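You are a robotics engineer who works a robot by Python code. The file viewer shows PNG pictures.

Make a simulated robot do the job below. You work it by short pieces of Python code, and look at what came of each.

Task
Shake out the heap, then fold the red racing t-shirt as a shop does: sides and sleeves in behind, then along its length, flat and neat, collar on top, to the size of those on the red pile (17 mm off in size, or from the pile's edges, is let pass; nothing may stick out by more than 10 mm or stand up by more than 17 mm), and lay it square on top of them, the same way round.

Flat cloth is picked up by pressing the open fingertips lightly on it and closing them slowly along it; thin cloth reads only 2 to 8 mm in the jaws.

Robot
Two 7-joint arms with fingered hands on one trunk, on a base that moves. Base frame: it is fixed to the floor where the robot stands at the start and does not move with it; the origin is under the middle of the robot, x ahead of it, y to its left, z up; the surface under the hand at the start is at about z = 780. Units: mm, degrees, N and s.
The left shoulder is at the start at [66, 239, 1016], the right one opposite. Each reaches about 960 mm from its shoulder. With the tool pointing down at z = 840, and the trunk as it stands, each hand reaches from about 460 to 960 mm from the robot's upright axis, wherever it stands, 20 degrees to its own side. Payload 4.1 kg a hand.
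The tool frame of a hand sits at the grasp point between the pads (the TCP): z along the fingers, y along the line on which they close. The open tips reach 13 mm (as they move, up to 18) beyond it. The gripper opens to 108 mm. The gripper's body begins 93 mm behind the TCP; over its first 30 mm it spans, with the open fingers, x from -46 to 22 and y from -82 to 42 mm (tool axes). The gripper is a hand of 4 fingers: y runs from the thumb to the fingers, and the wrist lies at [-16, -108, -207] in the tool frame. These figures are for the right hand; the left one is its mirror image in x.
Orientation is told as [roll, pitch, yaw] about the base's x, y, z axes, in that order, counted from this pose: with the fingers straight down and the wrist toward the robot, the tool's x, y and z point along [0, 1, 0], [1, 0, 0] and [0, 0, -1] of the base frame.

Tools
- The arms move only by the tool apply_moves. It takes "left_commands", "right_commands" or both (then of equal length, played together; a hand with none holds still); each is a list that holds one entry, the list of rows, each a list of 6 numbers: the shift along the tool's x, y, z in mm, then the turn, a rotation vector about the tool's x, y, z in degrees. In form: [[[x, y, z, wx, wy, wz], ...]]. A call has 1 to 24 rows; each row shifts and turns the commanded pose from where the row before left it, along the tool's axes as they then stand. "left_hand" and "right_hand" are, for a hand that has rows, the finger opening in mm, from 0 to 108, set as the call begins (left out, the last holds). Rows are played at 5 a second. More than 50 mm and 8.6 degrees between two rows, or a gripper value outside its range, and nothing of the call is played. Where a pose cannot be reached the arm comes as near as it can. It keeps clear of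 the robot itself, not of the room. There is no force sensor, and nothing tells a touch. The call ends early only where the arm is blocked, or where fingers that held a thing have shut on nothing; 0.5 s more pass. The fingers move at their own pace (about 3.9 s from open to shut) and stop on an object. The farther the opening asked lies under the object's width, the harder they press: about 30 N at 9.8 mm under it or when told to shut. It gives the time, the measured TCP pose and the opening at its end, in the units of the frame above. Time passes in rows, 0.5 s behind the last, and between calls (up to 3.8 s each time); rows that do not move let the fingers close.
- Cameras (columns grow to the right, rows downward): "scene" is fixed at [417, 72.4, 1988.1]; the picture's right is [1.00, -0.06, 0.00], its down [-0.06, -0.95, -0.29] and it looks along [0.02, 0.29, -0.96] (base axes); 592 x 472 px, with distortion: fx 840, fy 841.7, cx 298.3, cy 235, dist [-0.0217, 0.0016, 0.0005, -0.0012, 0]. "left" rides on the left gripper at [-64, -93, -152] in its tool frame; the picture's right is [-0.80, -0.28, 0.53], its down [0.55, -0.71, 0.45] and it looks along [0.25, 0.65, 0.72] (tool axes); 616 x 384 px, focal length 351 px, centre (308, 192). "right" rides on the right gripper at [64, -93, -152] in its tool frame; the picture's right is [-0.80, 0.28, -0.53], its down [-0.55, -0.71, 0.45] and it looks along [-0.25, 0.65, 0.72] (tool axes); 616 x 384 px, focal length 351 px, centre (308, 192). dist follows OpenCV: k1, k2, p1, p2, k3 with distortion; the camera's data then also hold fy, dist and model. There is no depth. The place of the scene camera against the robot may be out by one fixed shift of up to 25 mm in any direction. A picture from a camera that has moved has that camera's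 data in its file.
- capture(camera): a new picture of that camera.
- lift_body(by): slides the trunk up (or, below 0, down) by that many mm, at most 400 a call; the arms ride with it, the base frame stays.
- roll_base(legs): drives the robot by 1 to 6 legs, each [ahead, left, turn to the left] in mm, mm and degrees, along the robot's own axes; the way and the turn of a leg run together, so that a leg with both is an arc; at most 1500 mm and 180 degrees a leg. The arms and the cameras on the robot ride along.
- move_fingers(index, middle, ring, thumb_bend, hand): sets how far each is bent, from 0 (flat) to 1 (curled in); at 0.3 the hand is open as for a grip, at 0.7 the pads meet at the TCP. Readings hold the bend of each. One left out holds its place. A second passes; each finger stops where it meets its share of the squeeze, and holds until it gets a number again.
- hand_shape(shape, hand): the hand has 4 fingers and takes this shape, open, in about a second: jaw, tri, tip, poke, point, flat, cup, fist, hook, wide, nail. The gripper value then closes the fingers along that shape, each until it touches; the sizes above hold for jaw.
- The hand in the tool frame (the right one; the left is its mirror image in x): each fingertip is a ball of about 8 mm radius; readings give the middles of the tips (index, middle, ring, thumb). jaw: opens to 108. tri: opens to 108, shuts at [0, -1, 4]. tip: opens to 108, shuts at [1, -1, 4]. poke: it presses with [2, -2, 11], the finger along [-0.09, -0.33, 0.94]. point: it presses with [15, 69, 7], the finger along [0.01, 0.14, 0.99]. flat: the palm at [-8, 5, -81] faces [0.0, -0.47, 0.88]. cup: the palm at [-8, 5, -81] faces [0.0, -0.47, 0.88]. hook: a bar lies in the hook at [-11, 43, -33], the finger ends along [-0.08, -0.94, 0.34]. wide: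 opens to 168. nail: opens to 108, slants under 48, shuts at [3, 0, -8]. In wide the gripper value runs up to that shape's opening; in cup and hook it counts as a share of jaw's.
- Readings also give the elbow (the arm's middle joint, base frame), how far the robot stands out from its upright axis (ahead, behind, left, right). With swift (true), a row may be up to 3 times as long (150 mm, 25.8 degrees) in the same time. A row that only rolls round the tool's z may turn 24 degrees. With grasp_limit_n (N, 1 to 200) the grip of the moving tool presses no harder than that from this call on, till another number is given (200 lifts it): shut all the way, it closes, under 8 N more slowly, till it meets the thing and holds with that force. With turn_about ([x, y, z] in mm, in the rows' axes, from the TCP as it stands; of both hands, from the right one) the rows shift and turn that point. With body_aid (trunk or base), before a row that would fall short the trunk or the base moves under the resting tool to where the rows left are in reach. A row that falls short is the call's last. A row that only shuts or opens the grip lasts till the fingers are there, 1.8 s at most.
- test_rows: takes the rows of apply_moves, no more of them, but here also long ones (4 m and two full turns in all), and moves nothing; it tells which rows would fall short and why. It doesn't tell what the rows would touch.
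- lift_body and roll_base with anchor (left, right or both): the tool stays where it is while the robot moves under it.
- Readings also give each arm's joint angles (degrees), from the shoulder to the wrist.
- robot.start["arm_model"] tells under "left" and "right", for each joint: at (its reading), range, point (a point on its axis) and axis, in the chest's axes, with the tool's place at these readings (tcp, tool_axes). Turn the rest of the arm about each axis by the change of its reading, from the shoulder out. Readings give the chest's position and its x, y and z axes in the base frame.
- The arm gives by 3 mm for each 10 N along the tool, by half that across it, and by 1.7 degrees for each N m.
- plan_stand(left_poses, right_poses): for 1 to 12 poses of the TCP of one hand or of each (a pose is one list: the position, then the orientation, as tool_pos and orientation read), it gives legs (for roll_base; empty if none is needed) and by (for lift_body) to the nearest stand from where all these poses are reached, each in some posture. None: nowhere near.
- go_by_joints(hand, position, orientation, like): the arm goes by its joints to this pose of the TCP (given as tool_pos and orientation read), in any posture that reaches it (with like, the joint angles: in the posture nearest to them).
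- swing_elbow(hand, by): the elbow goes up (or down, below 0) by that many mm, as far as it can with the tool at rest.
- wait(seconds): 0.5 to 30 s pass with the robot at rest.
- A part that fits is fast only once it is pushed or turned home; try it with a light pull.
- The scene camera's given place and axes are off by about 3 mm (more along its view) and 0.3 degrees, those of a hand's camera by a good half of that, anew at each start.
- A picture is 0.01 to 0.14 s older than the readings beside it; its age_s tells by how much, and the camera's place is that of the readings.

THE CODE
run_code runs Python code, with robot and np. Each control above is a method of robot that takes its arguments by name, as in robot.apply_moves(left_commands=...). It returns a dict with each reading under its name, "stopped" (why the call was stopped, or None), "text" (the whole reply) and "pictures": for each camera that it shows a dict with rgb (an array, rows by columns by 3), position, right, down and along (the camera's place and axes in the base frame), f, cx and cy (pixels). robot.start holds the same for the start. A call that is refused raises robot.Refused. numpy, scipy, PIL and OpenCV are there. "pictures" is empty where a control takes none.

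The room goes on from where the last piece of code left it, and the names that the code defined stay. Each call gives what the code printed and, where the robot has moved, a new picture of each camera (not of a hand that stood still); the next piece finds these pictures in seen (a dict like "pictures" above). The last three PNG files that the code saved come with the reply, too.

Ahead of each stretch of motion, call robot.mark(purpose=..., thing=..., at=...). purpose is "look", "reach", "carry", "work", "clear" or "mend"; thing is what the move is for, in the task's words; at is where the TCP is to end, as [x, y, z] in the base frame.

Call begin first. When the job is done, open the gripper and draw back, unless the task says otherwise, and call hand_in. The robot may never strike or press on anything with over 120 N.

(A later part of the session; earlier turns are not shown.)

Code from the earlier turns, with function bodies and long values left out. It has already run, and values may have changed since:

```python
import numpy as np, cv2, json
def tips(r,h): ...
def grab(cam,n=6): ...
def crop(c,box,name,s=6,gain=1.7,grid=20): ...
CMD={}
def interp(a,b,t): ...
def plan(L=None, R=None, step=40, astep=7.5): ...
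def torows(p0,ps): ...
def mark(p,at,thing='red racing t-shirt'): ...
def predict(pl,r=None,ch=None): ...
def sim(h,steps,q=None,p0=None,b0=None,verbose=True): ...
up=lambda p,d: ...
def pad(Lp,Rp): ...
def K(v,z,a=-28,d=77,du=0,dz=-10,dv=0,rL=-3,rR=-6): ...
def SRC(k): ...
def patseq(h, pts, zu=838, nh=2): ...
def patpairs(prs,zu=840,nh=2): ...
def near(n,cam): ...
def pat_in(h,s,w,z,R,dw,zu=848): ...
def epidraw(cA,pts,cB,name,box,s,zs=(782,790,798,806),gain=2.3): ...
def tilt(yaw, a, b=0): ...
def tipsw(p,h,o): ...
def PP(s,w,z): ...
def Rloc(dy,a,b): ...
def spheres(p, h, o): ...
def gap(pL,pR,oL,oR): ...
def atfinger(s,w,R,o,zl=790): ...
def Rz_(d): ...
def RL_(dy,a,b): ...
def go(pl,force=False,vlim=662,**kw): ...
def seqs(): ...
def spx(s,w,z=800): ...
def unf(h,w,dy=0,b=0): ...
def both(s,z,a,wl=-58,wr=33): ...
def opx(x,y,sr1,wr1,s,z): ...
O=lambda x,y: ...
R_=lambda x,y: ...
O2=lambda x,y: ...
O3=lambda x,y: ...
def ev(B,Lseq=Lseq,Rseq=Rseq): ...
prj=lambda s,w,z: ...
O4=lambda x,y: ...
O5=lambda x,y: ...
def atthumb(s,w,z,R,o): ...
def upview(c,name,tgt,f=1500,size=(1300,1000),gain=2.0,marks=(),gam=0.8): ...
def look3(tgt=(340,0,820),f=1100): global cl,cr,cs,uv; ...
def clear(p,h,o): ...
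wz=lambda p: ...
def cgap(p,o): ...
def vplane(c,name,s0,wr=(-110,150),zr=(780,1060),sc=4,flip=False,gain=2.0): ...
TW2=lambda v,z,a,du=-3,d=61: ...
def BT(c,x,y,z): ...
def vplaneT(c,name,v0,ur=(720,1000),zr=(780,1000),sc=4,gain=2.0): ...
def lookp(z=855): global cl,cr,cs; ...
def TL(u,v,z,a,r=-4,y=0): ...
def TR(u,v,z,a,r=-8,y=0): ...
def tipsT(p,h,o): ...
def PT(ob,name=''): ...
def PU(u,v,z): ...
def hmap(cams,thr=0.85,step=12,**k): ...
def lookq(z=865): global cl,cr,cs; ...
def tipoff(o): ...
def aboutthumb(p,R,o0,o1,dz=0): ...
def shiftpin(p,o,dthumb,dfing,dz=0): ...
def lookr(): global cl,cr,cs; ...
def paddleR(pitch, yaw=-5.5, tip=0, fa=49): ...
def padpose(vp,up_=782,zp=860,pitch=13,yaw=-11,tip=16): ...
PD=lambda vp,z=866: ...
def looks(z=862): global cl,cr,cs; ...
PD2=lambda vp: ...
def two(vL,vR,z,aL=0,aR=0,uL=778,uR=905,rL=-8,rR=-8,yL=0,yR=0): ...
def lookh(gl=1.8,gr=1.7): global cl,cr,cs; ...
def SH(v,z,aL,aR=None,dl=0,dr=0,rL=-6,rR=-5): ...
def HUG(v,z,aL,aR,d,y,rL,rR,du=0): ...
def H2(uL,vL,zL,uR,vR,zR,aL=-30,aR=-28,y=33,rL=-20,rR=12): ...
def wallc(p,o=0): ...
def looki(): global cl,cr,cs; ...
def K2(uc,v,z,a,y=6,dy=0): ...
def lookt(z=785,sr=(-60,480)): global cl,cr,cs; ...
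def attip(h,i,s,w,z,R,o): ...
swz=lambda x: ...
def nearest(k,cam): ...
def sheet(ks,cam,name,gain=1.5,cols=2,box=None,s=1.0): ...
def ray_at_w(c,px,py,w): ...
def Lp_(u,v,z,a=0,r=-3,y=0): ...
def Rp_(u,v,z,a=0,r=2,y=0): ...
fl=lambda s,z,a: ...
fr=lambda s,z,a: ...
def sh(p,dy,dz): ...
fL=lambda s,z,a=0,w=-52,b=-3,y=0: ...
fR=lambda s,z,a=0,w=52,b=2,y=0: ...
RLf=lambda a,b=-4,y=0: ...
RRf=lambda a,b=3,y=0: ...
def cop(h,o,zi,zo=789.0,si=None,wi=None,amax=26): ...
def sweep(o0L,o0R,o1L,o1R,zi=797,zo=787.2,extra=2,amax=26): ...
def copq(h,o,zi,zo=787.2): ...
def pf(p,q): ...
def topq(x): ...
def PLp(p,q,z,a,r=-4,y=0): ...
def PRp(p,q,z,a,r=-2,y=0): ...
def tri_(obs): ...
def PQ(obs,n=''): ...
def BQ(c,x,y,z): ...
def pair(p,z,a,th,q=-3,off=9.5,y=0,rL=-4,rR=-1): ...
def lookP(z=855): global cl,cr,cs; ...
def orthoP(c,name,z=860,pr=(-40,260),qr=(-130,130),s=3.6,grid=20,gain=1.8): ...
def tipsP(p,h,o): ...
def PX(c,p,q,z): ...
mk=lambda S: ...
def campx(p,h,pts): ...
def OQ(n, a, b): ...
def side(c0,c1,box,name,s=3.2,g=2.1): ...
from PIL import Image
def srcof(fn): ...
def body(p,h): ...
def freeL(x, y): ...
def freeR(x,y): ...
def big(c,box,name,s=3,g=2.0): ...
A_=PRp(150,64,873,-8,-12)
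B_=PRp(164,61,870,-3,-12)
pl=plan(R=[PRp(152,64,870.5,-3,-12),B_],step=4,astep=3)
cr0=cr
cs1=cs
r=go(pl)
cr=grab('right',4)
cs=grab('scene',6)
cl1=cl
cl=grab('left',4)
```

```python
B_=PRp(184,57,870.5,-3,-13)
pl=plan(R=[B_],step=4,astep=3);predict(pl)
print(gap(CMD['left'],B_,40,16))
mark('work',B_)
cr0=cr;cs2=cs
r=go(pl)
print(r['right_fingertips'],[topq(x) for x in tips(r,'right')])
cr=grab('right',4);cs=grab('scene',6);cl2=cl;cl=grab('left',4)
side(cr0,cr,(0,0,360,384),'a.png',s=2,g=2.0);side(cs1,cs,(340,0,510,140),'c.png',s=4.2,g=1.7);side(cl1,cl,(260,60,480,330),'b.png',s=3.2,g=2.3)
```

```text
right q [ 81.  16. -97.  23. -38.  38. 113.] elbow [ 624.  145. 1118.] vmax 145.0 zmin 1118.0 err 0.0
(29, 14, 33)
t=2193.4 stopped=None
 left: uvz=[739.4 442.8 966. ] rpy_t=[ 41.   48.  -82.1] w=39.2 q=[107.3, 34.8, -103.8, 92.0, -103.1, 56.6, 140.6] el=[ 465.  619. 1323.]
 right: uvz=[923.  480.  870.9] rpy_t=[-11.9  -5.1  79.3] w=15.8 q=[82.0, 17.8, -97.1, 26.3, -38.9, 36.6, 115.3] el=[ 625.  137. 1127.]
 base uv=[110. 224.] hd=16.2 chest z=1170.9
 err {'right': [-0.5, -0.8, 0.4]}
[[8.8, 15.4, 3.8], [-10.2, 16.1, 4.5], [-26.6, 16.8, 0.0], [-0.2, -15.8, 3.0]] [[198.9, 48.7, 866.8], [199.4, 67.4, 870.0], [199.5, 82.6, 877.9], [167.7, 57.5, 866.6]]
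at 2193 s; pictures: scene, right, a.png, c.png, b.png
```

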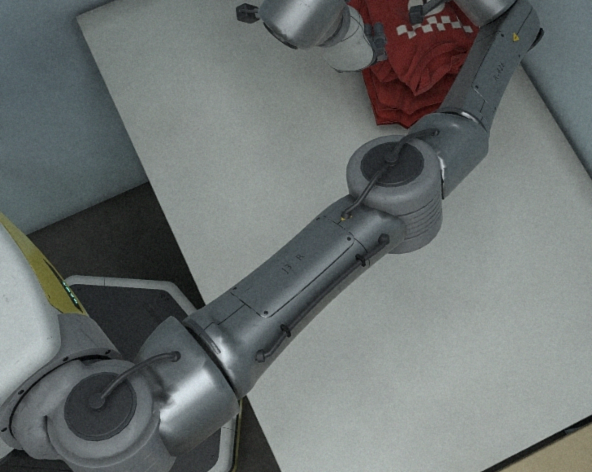

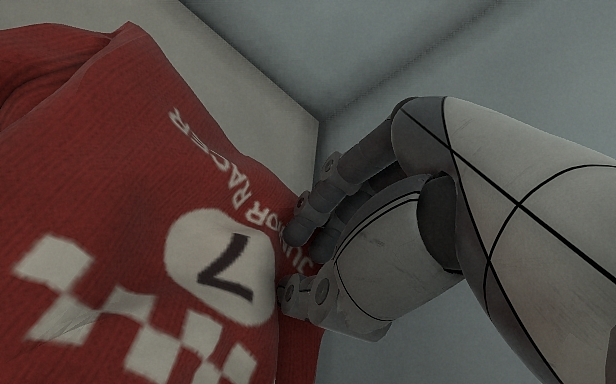

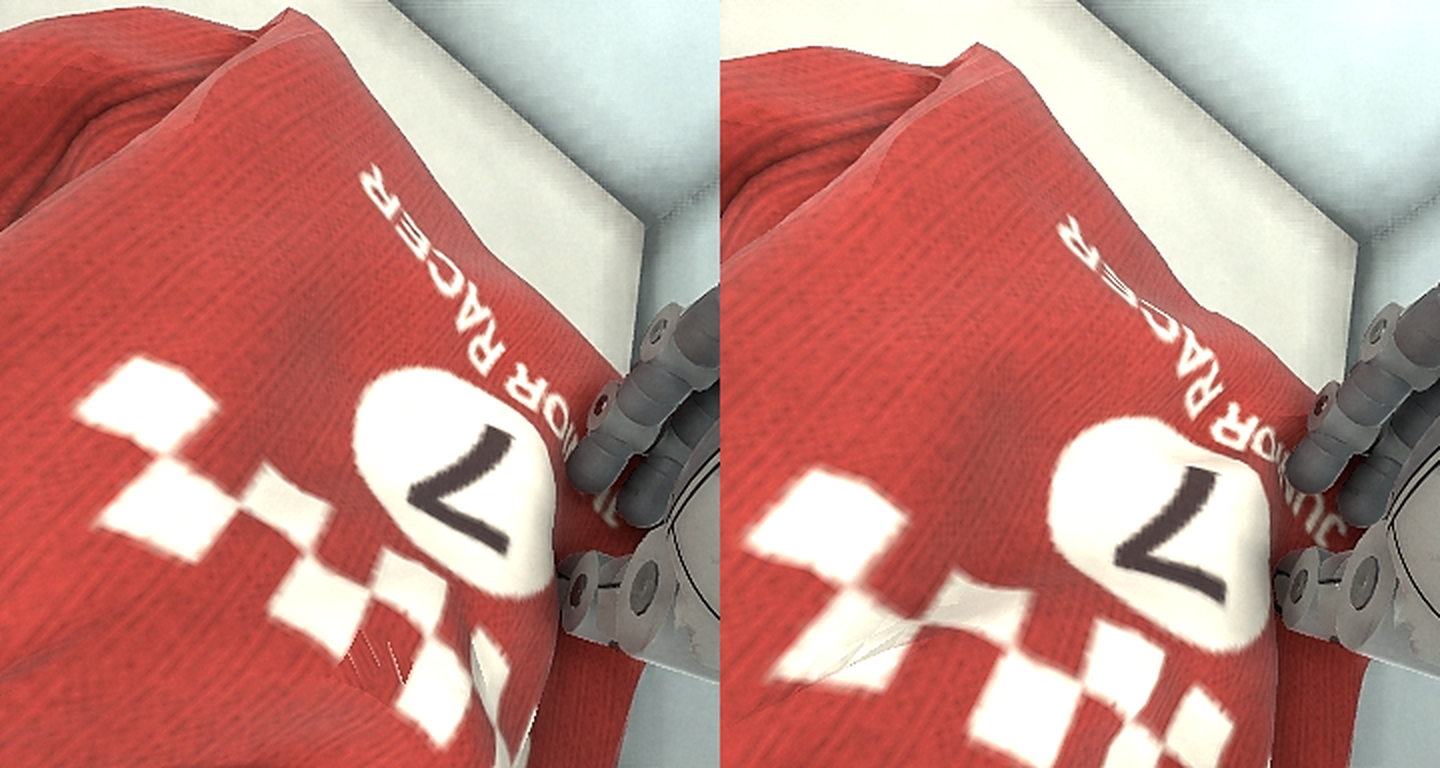

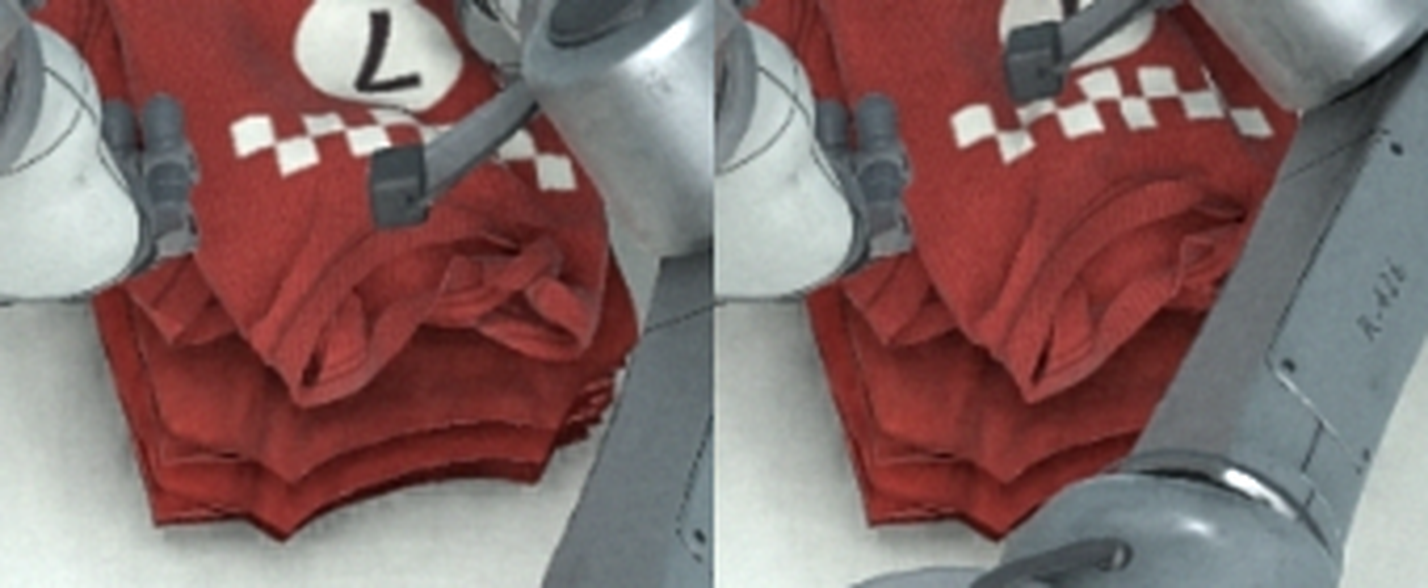

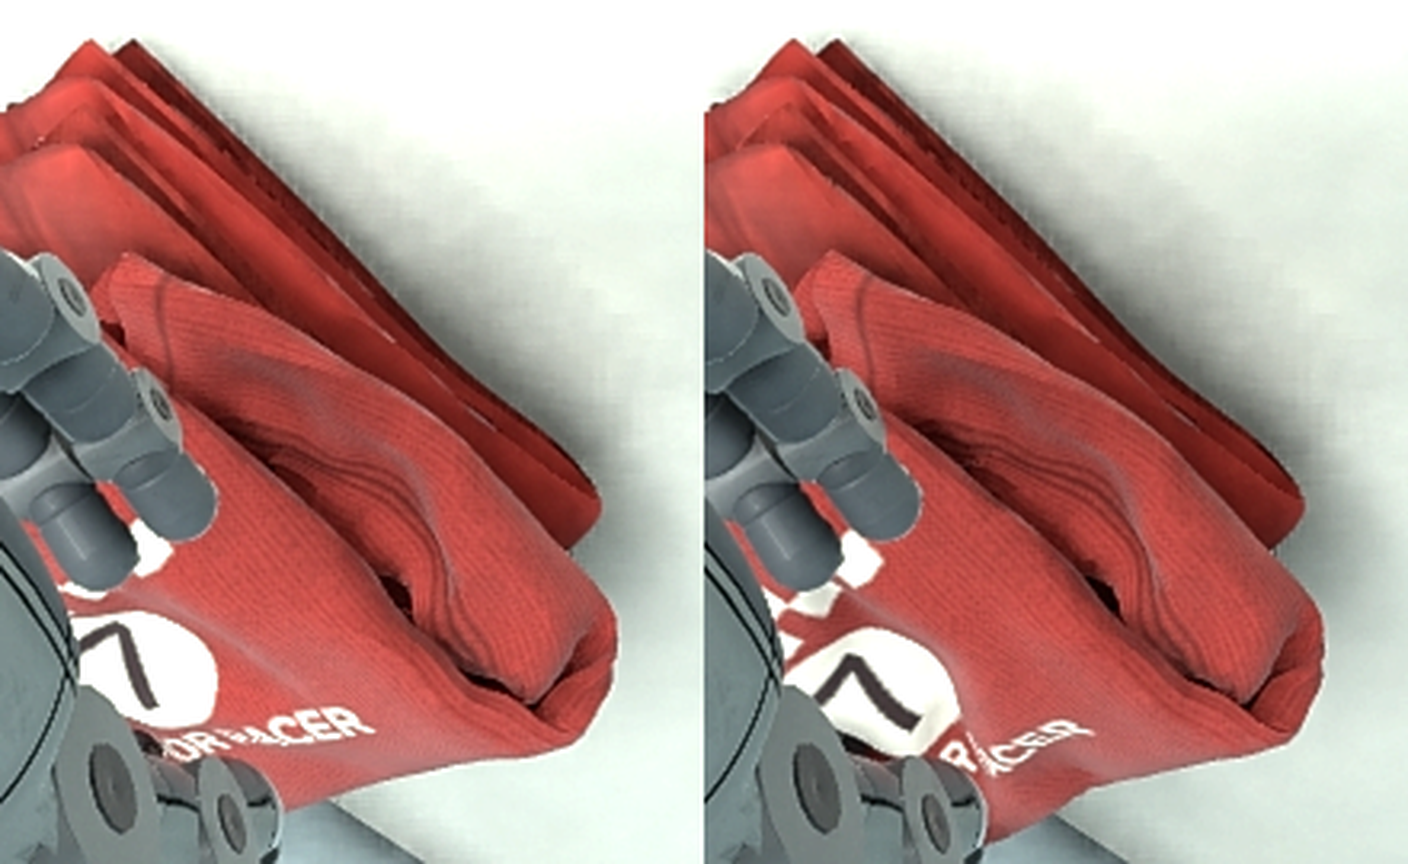

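```python
A_=CMD['right'];V_=PRp(-10,78,975,4,-8)
pl=plan(R=[up(A_,14),PRp(170,62,925,-3,-12),PRp(100,70,965,0,-10),V_],step=[6,18,35,35],astep=5);predict(pl)
print(min(gap(CMD['left'],p,40,30)[0] for p in pl['right']))
mark('reach',V_)
r=go(pl)
cr=grab('right',4);cs=grab('scene',6);cl=grab('left',4)
orthoP(cr,'a.png',z=872);orthoP(cs,'b.png',z=872);big(cr,(0,20,340,320),'c.png',s=3.6)
```

```text
right q [  91.   49. -101.   59.  -46.   44.  126.] elbow [ 642.  -42. 1242.] vmax 143.0 zmin 1122.0 err 0.0
32
t=2197.2 stopped=None
 left: uvz=[739.7 442.2 966. ] rpy_t=[ 41.   48.  -82.1] w=39.2 q=[107.3, 34.8, -103.8, 92.0, -103.1, 56.6, 140.5] el=[ 465.  619. 1323.]
 right: uvz=[907.1 285.9 976. ] rpy_t=[-8.6  2.2 79. ] w=16.2 q=[90.9, 49.6, -100.2, 60.2, -46.4, 43.8, 126.1] el=[ 636.  -46. 1245.]
 base uv=[110. 224.] hd=16.2 chest z=1170.9
 err {'right': [-0.1, -0.4, 1.0]}
at 2197 s; pictures: scene, right, a.png, b.png, c.png
```

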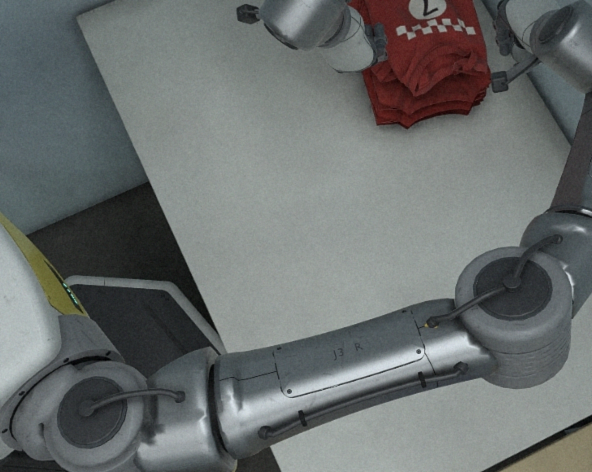

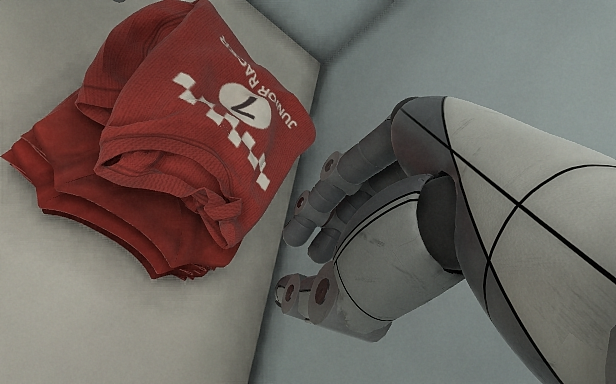

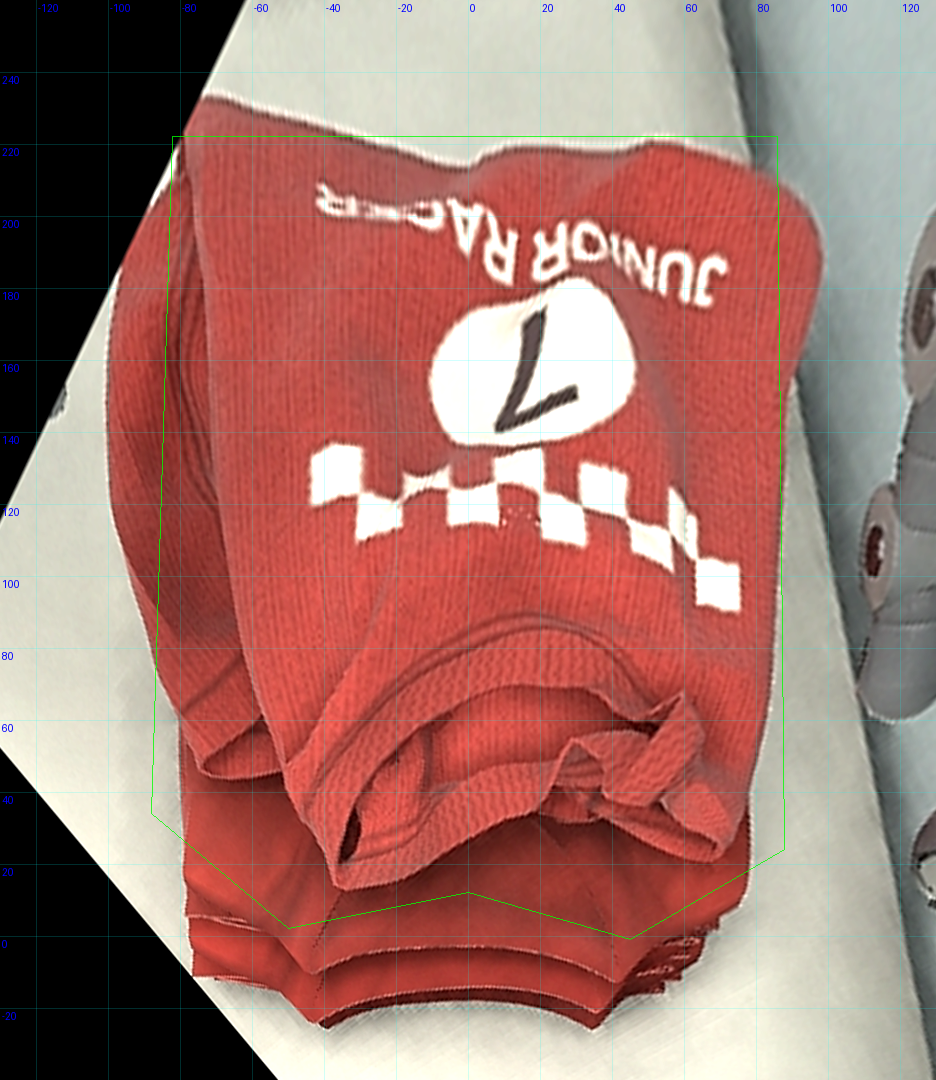

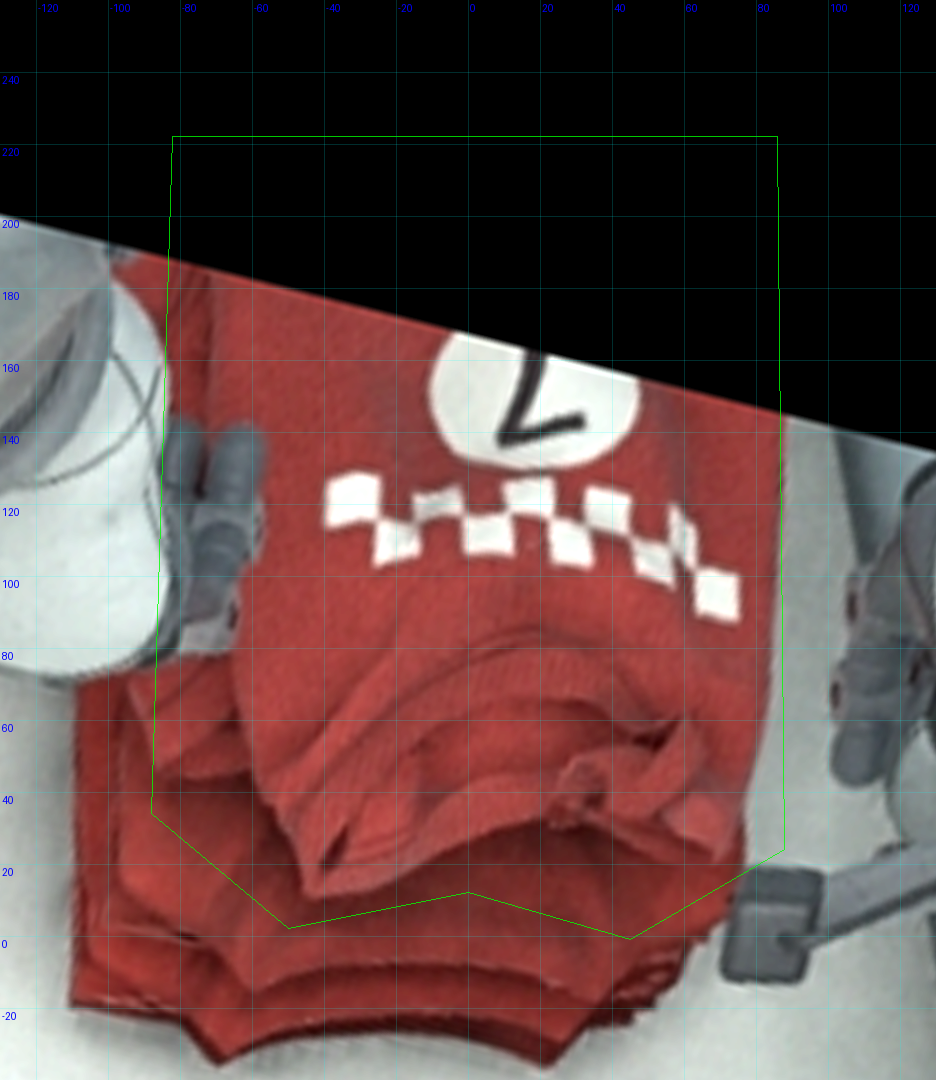

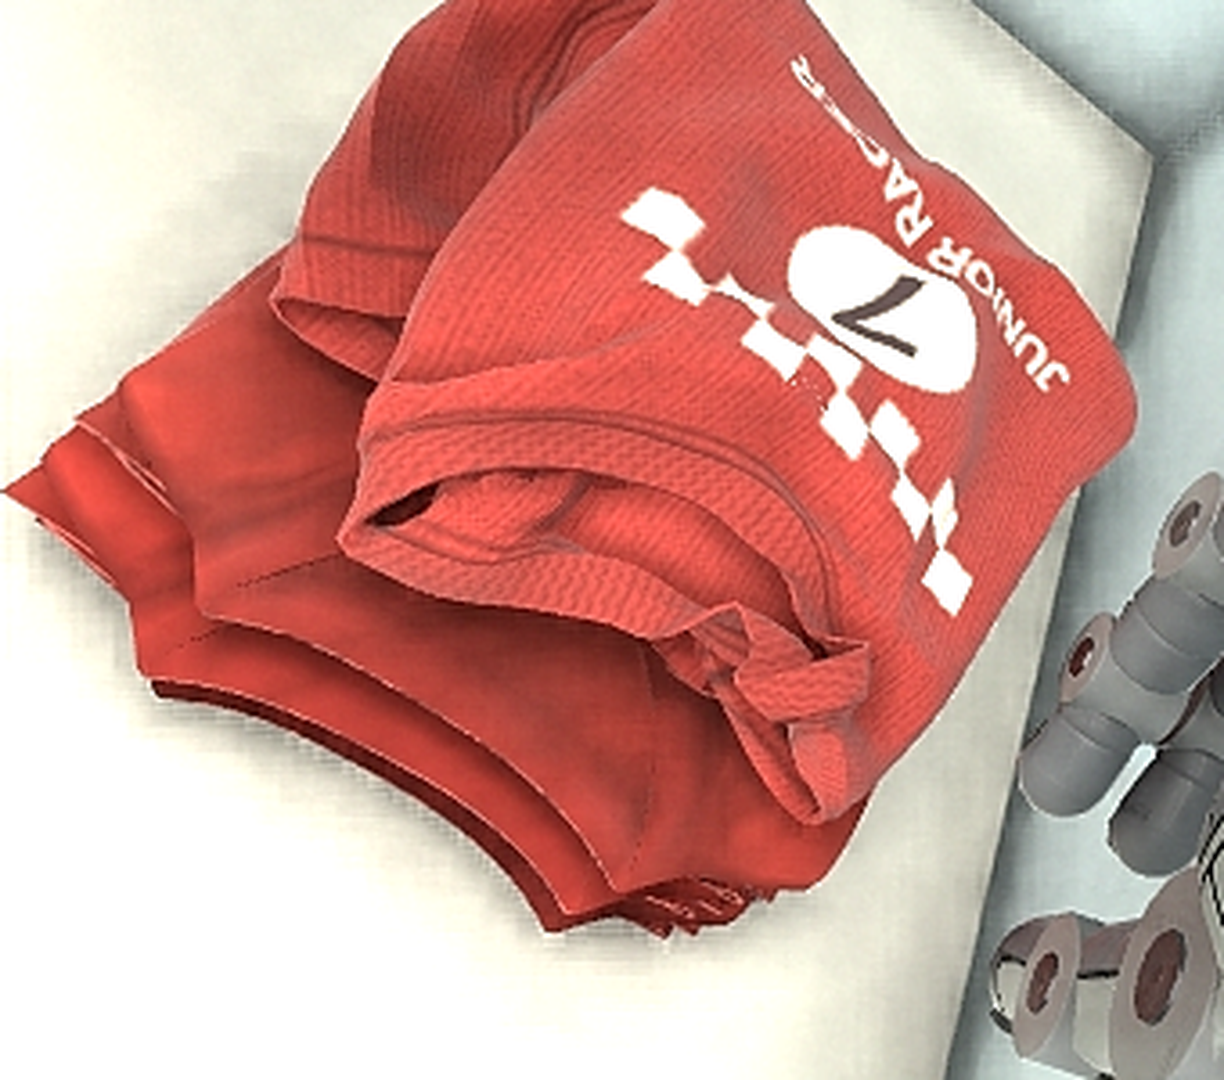

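```python
def OZ(n,a,b,z=872,c1=None,c2=None):
    c1=c1 or cr;c2=c2 or cs
    f=lambda t:(260-t[1]/3.6,t[0]/3.6-130)
    return PQ([(c1,*PX(c1,*f(a),z)),(c2,*PX(c2,*f(b),z))],n)
OZ('sq1',(336,475),(352,498));OZ('sq2',(380,515),(396,540));OZ('sq4',(472,505),(488,533));OZ('sq5',(518,467),(529,496));OZ('sq6',(563,522),(571,543));OZ('sq7',(603,487),(607,510));OZ('sq8',(652,545),(654,561));OZ('sq10',(717,585),(716,594))
OZ('7corner',(497,431),(500,443));OZ('7end',(577,392),(584,420))
OZ('neartip',(338,885),(308,893));OZ('farsh',(722,858),(718,860));OZ('kinkA',(572,738),(578,756));OZ('kinkB',(683,692),(686,708));OZ('tipC',(630,805),(635,815));OZ('neck',(530,685),(530,695));OZ('hemc',(203,775),(158,765))
Image.fromarray(np.clip(cr['rgb'][165:265,160:260]*2.2,0,255).astype(np.uint8)).resize((1000,1000),Image.LANCZOS).save('a.png')
orthoP(cl,'b.png',z=872,gain=2.4)
```

```text
sq1 [114.7, -35.2, 886.4] [[-0.3, 0.1], [0.5, -0.6]]
sq2 [102.2, -23.7, 888.6] [[-0.5, 0.1], [0.6, -0.7]]
sq4 [101.9, 0.2, 892.1] [[-0.1, 0.0], [0.5, -0.5]]
sq5 [112.9, 12.0, 890.7] [[-0.3, 0.0], [0.5, -0.6]]
sq6 [101.3, 24.1, 887.9] [[-0.0, 0.0], [0.4, -0.5]]
sq7 [110.9, 34.4, 887.2] [[-0.3, -0.0], [0.5, -0.6]]
sq8 [98.2, 48.1, 884.4] [[-0.0, 0.0], [0.4, -0.4]]
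sq10 [91.8, 66.9, 879.3] [[0.0, 0.0], [0.4, -0.4]]
7corner [133.8, 7.6, 878.7] [[-0.1, 0.0], [0.4, -0.4]]
7end [135.0, 27.7, 888.0] [[-0.1, 0.0], [0.4, -0.5]]
neartip [22.3, -38.3, 851.7] [[-1.0, 1.0], [0.2, -0.9]]
farsh [24.0, 72.1, 866.9] [[-0.2, 0.1], [0.4, -0.4]]
kinkA [41.8, 25.3, 892.0] [[-1.1, 0.4], [0.7, -1.0]]
kinkB [53.8, 53.9, 892.8] [[-0.1, 0.0], [0.5, -0.5]]
tipC [25.4, 40.5, 891.8] [[-0.4, 0.2], [0.5, -0.7]]
neck [64.6, 16.2, 878.8] [[-0.7, 0.2], [0.5, -0.7]]
hemc [59.2, -80.0, 847.4] [[0.3, -0.2], [0.3, -0.1]]
at 2197 s; pictures: a.png, b.png
```

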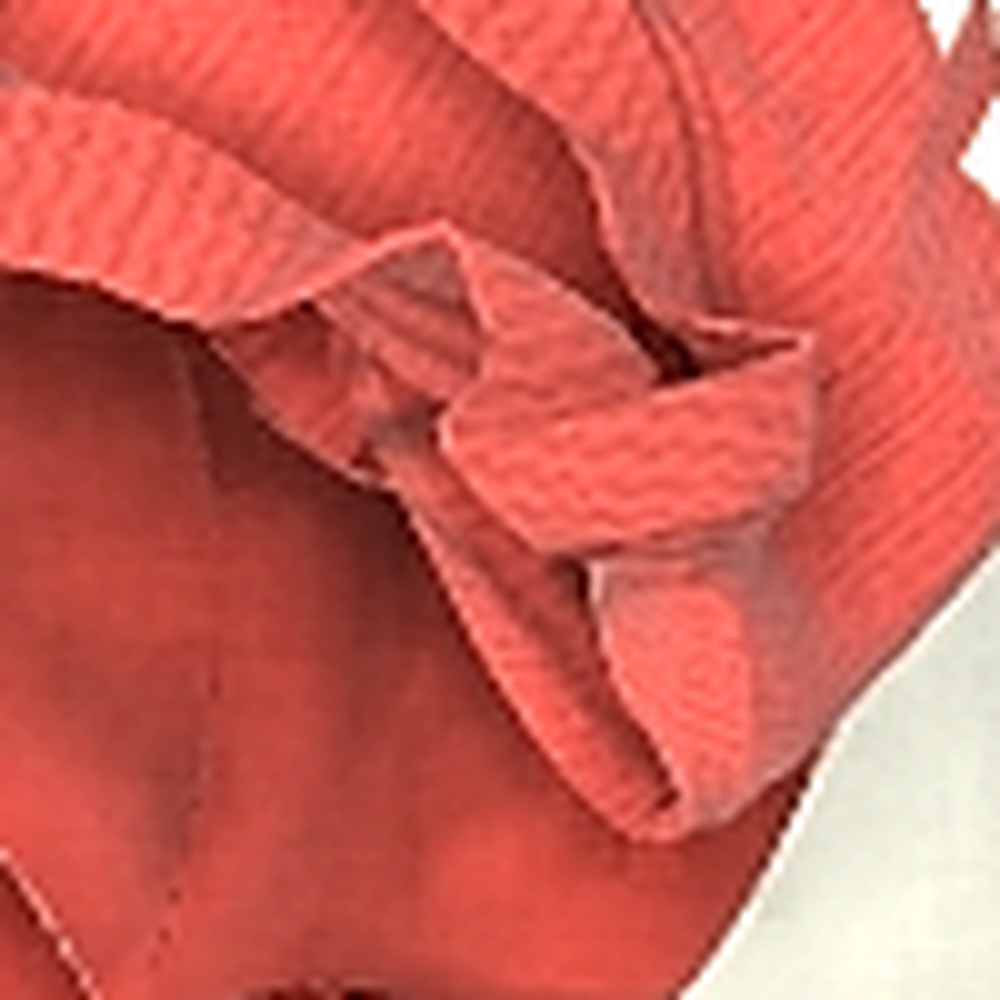

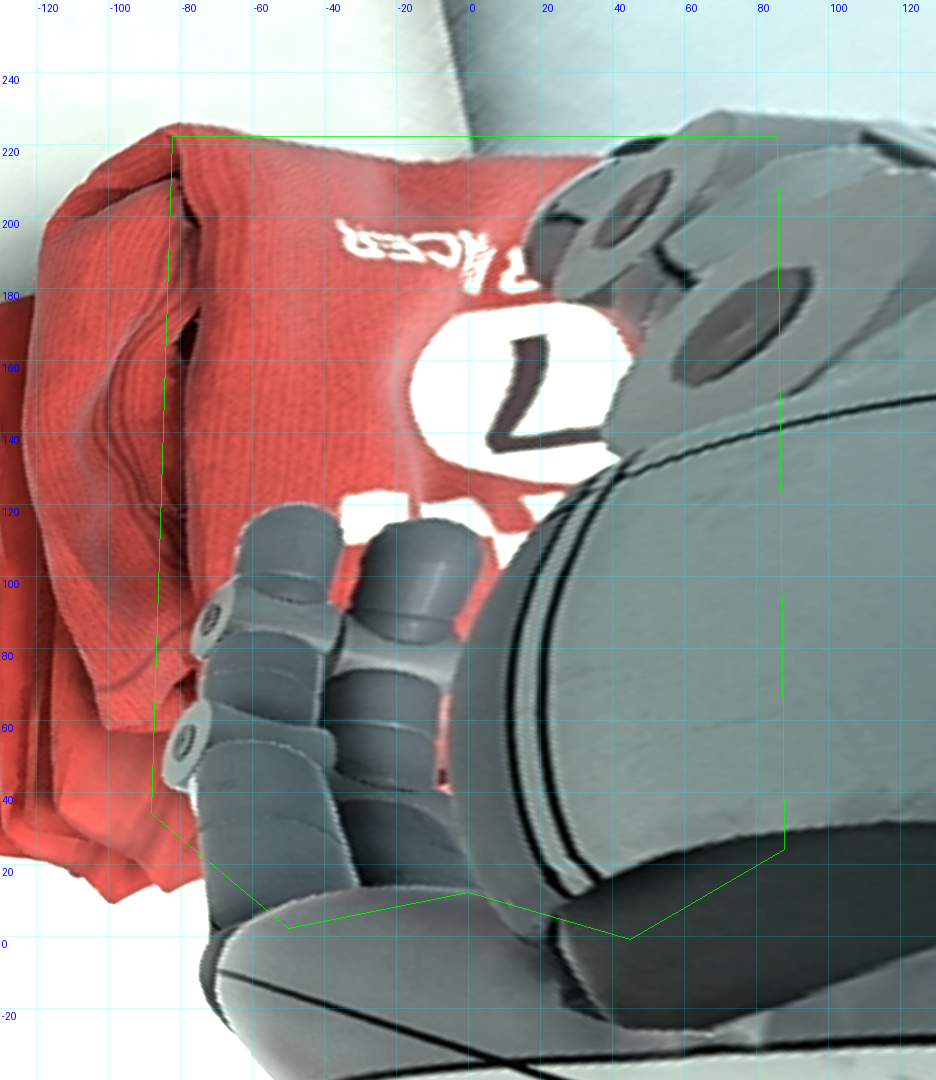

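```python
G_=PRp(27,42,884,0,-8,-90);E_=PRp(3,50,872,0,-45,-90)
print(tipsP(G_,'right',30),body(G_,'right'),body(E_,'right'),tipsP(E_,'right',4))
sim('right',[(up(G_,50),None),(G_,None),(E_,None)])
print([gap(CMD['left'],p,40,30) for p in (up(G_,50),G_,E_)])
print(campx(up(G_,30),'right',[(25,40,892),(54,54,893),(42,25,892),(22,-38,852),(92,67,879)]))
for x in [(200,-90,985,-42,-15,0),(220,-60,985,-42,-10,0),(190,-130,985,-45,-25,0),(240,-20,1000,-45,-15,0)]:
    p=PLp(*x);q,rs=sim('left',[(p,None)],verbose=False);print(x,np.round(rs[0]),body(p,'left'),[gap(p,g,40,30)[0] for g in (up(G_,50),G_,E_,PRp(150,-190,875,0,-10,-90))],campx(p,'left',[(25,40,892),(22,-38,852),(140,-100,855),(92,67,879)]))
```

```text
[[36, 65, 883], [17, 65, 883], [-1, 65, 886], [26, 19, 878]] {'wrist': [6, -93, 1074], 'cam': [87, -71, 1024], 'palm': [17, 36, 965]} {'wrist': [-35, -170, 941], 'cam': [51, -126, 924], 'palm': [-16, -2, 932]} [[12, 59, 877], [-7, 60, 875], [-25, 59, 875], [5, 44, 862]]
  r [879. 329. 934.] q [ 118.   25. -145.   95.   66.  -42.  137.] el [ 589.  141. 1363.] vmax 141 marg 0 err 72.1
  r [879. 329. 884.] q [ 113.   23. -145.   93.   61.  -43.  142.] el [ 603.  146. 1325.] vmax 146 marg 2 err 0.0
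  r [882. 304. 872.] q [ 100.   20. -147.   97.   28.  -85.  172.] el [ 625.  144. 1237.] vmax 146 marg 0 err 0.0
[(5, 31, 32), (-16, 30, 32), (-12, 3, 33)]
[(283, 284), (248, 239), (249, 293), (204, 457), (192, 202)]
(200, -90, 985, -42, -15, 0) [  0. 635.  40.] {'wrist': [133, -101, 1209], 'cam': [164, -174, 1151], 'palm': [140, -90, 1040]} [-20, -5, 68, 44] [(113, 136), (192, 78), (319, 139), (151, 208)]
(220, -60, 985, -42, -10, 0) [  0. 627.  33.] {'wrist': [157, -51, 1210], 'cam': [185, -129, 1158], 'palm': [161, -54, 1041]} [5, 13, 95, 74] [(112, 95), (198, 42), (328, 107), (147, 175)]
(190, -130, 985, -45, -25, 0) [  0. 661.  44.] {'wrist': [105, -177, 1198], 'cam': [145, -239, 1133], 'palm': [126, -141, 1034]} [14, 11, 54, 7] [(108, 166), (172, 101), (298, 155), (154, 225)]
(240, -20, 1000, -45, -15, 0) [  0. 624.  19.] {'wrist': [162, -28, 1220], 'cam': [195, -102, 1165], 'palm': [177, -20, 1052]} [31, 39, 134, 115] [(130, 39), (213, -22), (352, 39), (170, 123)]
at 2197 s; pictures: none, as the robot has not moved
```

```python
print(srcof('ik'));print(srcof('mar'))
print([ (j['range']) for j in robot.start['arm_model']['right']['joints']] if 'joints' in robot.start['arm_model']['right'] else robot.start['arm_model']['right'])
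for way in ([PRp(10,60,960,0,-25,-30),PRp(20,50,945,0,-30,-60),PRp(27,42,925,0,-25,-90),PRp(27,42,884,0,-20,-90),E_],
            [PRp(10,60,960,15,5,-30),PRp(20,50,945,15,5,-60),PRp(27,42,925,10,-5,-90),G_,E_],
            [PRp(10,60,960,-25,-10,-30),PRp(20,50,945,-25,-10,-60),PRp(27,42,925,-15,-10,-90),G_,E_]):
    print('--');sim('right',[(p,None) for p in way])
    pl=plan(R=way,step=50,astep=8.5);n=len(pl['right']);idx=np.unique(np.linspace(0,n-1,min(n,24)).round().astype(int))
    print(robot.test_rows(right_commands=[torows(CMD['right'],[pl['right'][i] for i in idx])])['text'][:400])
```

```text
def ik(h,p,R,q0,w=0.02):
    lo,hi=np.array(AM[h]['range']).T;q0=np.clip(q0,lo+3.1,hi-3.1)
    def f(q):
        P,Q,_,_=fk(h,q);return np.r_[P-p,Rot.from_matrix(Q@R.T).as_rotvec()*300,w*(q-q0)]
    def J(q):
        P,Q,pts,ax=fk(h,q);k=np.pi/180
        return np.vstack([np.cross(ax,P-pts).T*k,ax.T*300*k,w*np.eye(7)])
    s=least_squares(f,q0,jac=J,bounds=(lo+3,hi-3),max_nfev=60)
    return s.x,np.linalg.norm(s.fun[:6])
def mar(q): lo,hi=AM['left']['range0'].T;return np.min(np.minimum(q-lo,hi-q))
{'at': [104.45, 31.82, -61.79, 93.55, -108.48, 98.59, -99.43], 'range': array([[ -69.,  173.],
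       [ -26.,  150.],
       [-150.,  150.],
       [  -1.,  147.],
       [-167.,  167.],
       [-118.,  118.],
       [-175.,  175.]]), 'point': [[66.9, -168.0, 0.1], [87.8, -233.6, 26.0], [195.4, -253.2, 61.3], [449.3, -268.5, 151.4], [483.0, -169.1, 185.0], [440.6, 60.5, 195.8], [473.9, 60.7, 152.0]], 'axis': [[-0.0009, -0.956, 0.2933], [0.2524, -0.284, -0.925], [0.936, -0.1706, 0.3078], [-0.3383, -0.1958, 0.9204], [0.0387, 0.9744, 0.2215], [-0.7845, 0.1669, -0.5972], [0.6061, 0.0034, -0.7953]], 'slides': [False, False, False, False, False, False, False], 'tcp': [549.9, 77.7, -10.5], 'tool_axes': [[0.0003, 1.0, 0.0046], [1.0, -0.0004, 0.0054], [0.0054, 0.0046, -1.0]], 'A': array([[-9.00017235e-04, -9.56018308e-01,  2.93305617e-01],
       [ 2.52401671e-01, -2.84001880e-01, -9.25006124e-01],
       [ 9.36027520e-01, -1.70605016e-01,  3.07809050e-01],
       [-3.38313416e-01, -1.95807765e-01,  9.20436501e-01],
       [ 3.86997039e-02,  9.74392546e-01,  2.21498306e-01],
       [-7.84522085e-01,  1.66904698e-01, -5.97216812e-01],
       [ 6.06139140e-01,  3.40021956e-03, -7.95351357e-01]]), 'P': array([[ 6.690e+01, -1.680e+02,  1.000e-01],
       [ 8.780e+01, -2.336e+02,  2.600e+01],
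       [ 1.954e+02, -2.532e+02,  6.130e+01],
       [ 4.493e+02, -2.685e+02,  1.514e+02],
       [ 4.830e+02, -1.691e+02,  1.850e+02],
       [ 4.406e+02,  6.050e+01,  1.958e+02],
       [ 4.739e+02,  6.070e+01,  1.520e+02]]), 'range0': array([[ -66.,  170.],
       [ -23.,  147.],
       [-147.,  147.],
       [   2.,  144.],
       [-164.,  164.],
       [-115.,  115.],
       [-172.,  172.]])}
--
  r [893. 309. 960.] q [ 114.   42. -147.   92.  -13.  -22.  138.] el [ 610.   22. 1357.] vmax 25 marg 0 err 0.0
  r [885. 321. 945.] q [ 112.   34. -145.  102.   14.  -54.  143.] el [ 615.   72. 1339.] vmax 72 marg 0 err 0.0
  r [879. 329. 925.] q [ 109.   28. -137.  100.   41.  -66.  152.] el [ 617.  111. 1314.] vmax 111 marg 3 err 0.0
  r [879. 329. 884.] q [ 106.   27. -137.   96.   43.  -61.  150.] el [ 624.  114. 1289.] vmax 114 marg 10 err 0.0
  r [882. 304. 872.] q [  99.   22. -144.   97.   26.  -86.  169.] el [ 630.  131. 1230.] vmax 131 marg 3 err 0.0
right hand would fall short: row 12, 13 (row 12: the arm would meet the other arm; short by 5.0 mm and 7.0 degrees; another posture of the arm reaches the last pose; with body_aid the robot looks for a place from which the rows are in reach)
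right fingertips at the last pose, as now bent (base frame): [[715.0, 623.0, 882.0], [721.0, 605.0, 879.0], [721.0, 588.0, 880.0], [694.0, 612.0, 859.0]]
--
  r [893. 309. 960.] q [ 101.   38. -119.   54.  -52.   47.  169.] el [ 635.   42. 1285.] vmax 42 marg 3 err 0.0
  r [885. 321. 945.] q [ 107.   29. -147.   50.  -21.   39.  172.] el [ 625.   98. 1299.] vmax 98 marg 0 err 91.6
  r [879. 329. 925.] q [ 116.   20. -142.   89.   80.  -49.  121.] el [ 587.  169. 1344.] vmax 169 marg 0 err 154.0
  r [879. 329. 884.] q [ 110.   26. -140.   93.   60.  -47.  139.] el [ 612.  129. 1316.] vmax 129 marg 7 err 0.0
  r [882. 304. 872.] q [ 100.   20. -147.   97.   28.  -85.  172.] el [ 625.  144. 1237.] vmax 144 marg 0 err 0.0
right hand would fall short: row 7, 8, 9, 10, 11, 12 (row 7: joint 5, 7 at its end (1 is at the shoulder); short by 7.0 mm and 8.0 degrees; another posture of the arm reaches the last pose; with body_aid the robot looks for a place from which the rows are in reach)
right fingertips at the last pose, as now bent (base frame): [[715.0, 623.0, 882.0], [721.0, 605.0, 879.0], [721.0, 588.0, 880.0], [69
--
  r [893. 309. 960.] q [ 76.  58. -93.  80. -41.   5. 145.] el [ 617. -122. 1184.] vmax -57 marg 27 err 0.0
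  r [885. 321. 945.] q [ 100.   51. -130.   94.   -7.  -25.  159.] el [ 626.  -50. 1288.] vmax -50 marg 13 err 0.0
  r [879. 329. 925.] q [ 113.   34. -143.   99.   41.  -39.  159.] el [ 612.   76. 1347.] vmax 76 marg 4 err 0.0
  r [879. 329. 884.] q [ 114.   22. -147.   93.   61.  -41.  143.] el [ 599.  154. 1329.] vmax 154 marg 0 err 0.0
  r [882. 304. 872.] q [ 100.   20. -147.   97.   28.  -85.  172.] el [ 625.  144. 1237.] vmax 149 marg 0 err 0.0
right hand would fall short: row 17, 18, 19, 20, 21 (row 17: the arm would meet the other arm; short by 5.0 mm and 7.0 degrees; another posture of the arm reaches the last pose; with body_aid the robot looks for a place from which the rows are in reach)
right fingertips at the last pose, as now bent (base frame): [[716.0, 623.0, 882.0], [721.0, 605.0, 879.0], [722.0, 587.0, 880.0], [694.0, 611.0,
at 2197 s; pictures: scene
```

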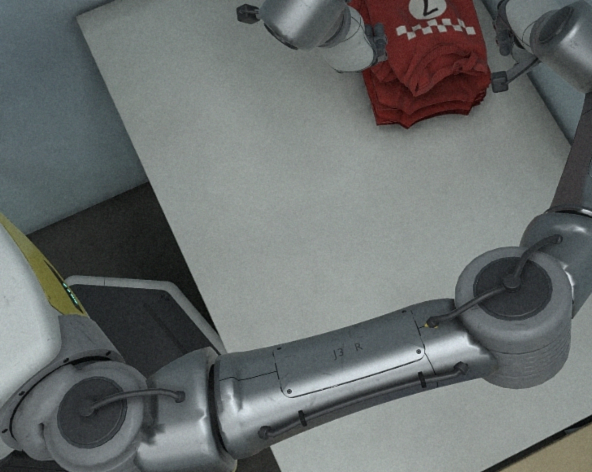

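```python
way=[PRp(10,60,960,0,-25,-30),PRp(20,50,945,0,-28,-58),PRp(27,42,925,0,-22,-82),PRp(27,42,884,0,-18,-82),PRp(3,50,872,0,-42,-82)]
for x in [(240,-20,1000,-45,-15,0),(245,-30,1010,-45,-15,0),(250,-40,1000,-42,-10,0)]:
    p=PLp(*x);q,rs=sim('left',[(p,None)],verbose=False);print(x,np.round(rs[0]),body(p,'left'),[gap(p,g,40,30)[0] for g in way],campx(p,'left',[(25,40,892),(22,-38,852),(140,-100,855),(92,67,879)]))
q,_=sim('right',[(p,None) for p in way])
print('tuck');sim('right',[(PRp(0,-40,950,0,-20,-82),None),(PRp(150,-215,900,0,-5,-85),None),(PRp(150,-215,850,0,-5,-85),None),(PRp(150,-160,850,0,-5,-85),None)],q=q,p0=way[-1])
print('near shoulder');sim('right',[(PRp(0,-40,950,0,-20,-82),None),(PRp(70,-60,870,0,-25,-85),None),(PRp(60,-85,870,0,-25,-85),None)],q=q,p0=way[-1])
print([tipsP(p,'right',o) for p,o in ((way[-2],30),(way[-1],4))])
```

```text
(240, -20, 1000, -45, -15, 0) [  0. 624.  19.] {'wrist': [162, -28, 1220], 'cam': [195, -102, 1165], 'palm': [177, -20, 1052]} [88, 87, 73, 77, 143] [(130, 39), (213, -22), (352, 39), (170, 123)]
(245, -30, 1010, -45, -15, 0) [  0. 626.  25.] {'wrist': [167, -38, 1230], 'cam': [200, -112, 1175], 'palm': [182, -30, 1062]} [99, 97, 73, 79, 147] [(127, 44), (207, -14), (341, 44), (167, 124)]
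(250, -40, 1000, -42, -10, 0) [  0. 629.  16.] {'wrist': [187, -31, 1225], 'cam': [215, -109, 1173], 'palm': [191, -34, 1056]} [108, 106, 77, 81, 145] [(120, 54), (203, 5), (330, 65), (153, 135)]
  r [893. 309. 960.] q [ 114.   42. -147.   92.  -13.  -22.  138.] el [ 610.   22. 1357.] vmax 25 marg 0 err 0.0
  r [885. 321. 945.] q [ 113.   35. -146.  102.   14.  -50.  142.] el [ 614.   70. 1344.] vmax 70 marg 0 err 0.0
  r [879. 329. 925.] q [ 111.   29. -141.  100.   38.  -57.  148.] el [ 613.  106. 1329.] vmax 106 marg 2 err 0.0
  r [879. 329. 884.] q [ 108.   28. -141.   97.   39.  -54.  147.] el [ 621.  110. 1302.] vmax 110 marg 6 err 0.0
  r [882. 304. 872.] q [ 100.   23. -146.   98.   21.  -81.  164.] el [ 630.  123. 1245.] vmax 123 marg 1 err 0.0
tuck
  r [793. 319. 950.] q [ 117.   33. -138.  118.   39.  -66.  152.] el [ 599.   90. 1370.] vmax 113 marg 4 err 0.0
  r [650. 499. 900.] q [ 116.   10. -119.  104.   71.  -68.  146.] el [ 556.  239. 1325.] vmax 239 marg 12 err 0.0
  r [650. 499. 850.] q [ 111.    6. -122.  101.   67.  -67.  149.] el [ 561.  251. 1286.] vmax 251 marg 23 err 0.0
  r [704. 489. 850.] q [ 110.    9. -124.   96.   66.  -63.  143.] el [ 575.  232. 1280.] vmax 232 marg 23 err 0.0
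near shoulder
  r [793. 319. 950.] q [ 117.   33. -138.  118.   39.  -66.  152.] el [ 599.   90. 1370.] vmax 113 marg 4 err 0.0
  r [787. 391. 870.] q [ 107.   17. -135.  104.   42.  -74.  158.] el [ 604.  178. 1282.] vmax 178 marg 10 err 0.0
  r [761. 386. 870.] q [ 108.   17. -135.  109.   42.  -78.  161.] el [ 602.  180. 1287.] vmax 180 marg 11 err 0.0
[[[39, 63, 887], [20, 66, 887], [2, 68, 891], [23, 21, 874]], [[13, 59, 876], [-6, 62, 875], [-24, 62, 878], [3, 44, 862]]]
at 2197 s; pictures: none, as the robot has not moved
```

```python
LP=PLp(242,-25,1003,-45,-15,0)
Lw=[interp(CMD['left'],up(LP,10),0.5),up(LP,5),LP]
pl=plan(L=Lw,R=way[:3],step=30,astep=6);predict(pl)
print(min(gap(a,b,40,30)[0] for a,b in zip(pl['left'],pl['right'])))
mark('reach',way[3])
r=go(pl,rw=30)
cr=grab('right',4);cs=grab('scene',6);cl=grab('left',4)
big(cr,(100,120,420,384),'a.png',s=3.6);big(cl,(60,0,460,200),'b.png',s=3.2,g=2.3)
print(PX(cr,25,40,892),PX(cr,54,54,893),PX(cr,42,25,892))
```

```text
left q [ 98.  21. -98.  28. -74.  80.  86.] elbow [ 509.  558. 1240.] vmax 626.0 zmin 1240.0 err 0.0
right q [ 112.   29. -140.  101.   38.  -58.  148.] elbow [ 616.  106. 1330.] vmax 106.0 zmin 1251.0 err 0.0
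69
t=2202.2 stopped=None
 left: uvz=[ 854.4  555.8 1003.9] rpy_t=[  7.6  46.7 -97.8] w=39.2 q=[98.7, 21.8, -99.2, 28.8, -72.4, 80.2, 86.0] el=[ 505.  561. 1246.]
 right: uvz=[878.2 329.5 925.6] rpy_t=[  1.  -21.8  -3.2] w=29.2 q=[95.1, 39.1, -114.8, 101.2, 31.6, -73.5, 128.4] el=[ 643.   25. 1247.]
 base uv=[110. 224.] hd=16.2 chest z=1171.2
 err {'left': [0.3, 2.5, 0.9], 'right': [-0.7, 0.0, 0.6]}
(np.float64(268.98694432727234), np.float64(301.2279030606028)) (np.float64(237.19677572393584), np.float64(256.4410383504413)) (np.float64(235.0085052463352), np.float64(302.51129627781495))
at 2202 s; pictures: scene, right, left, a.png, b.png
```

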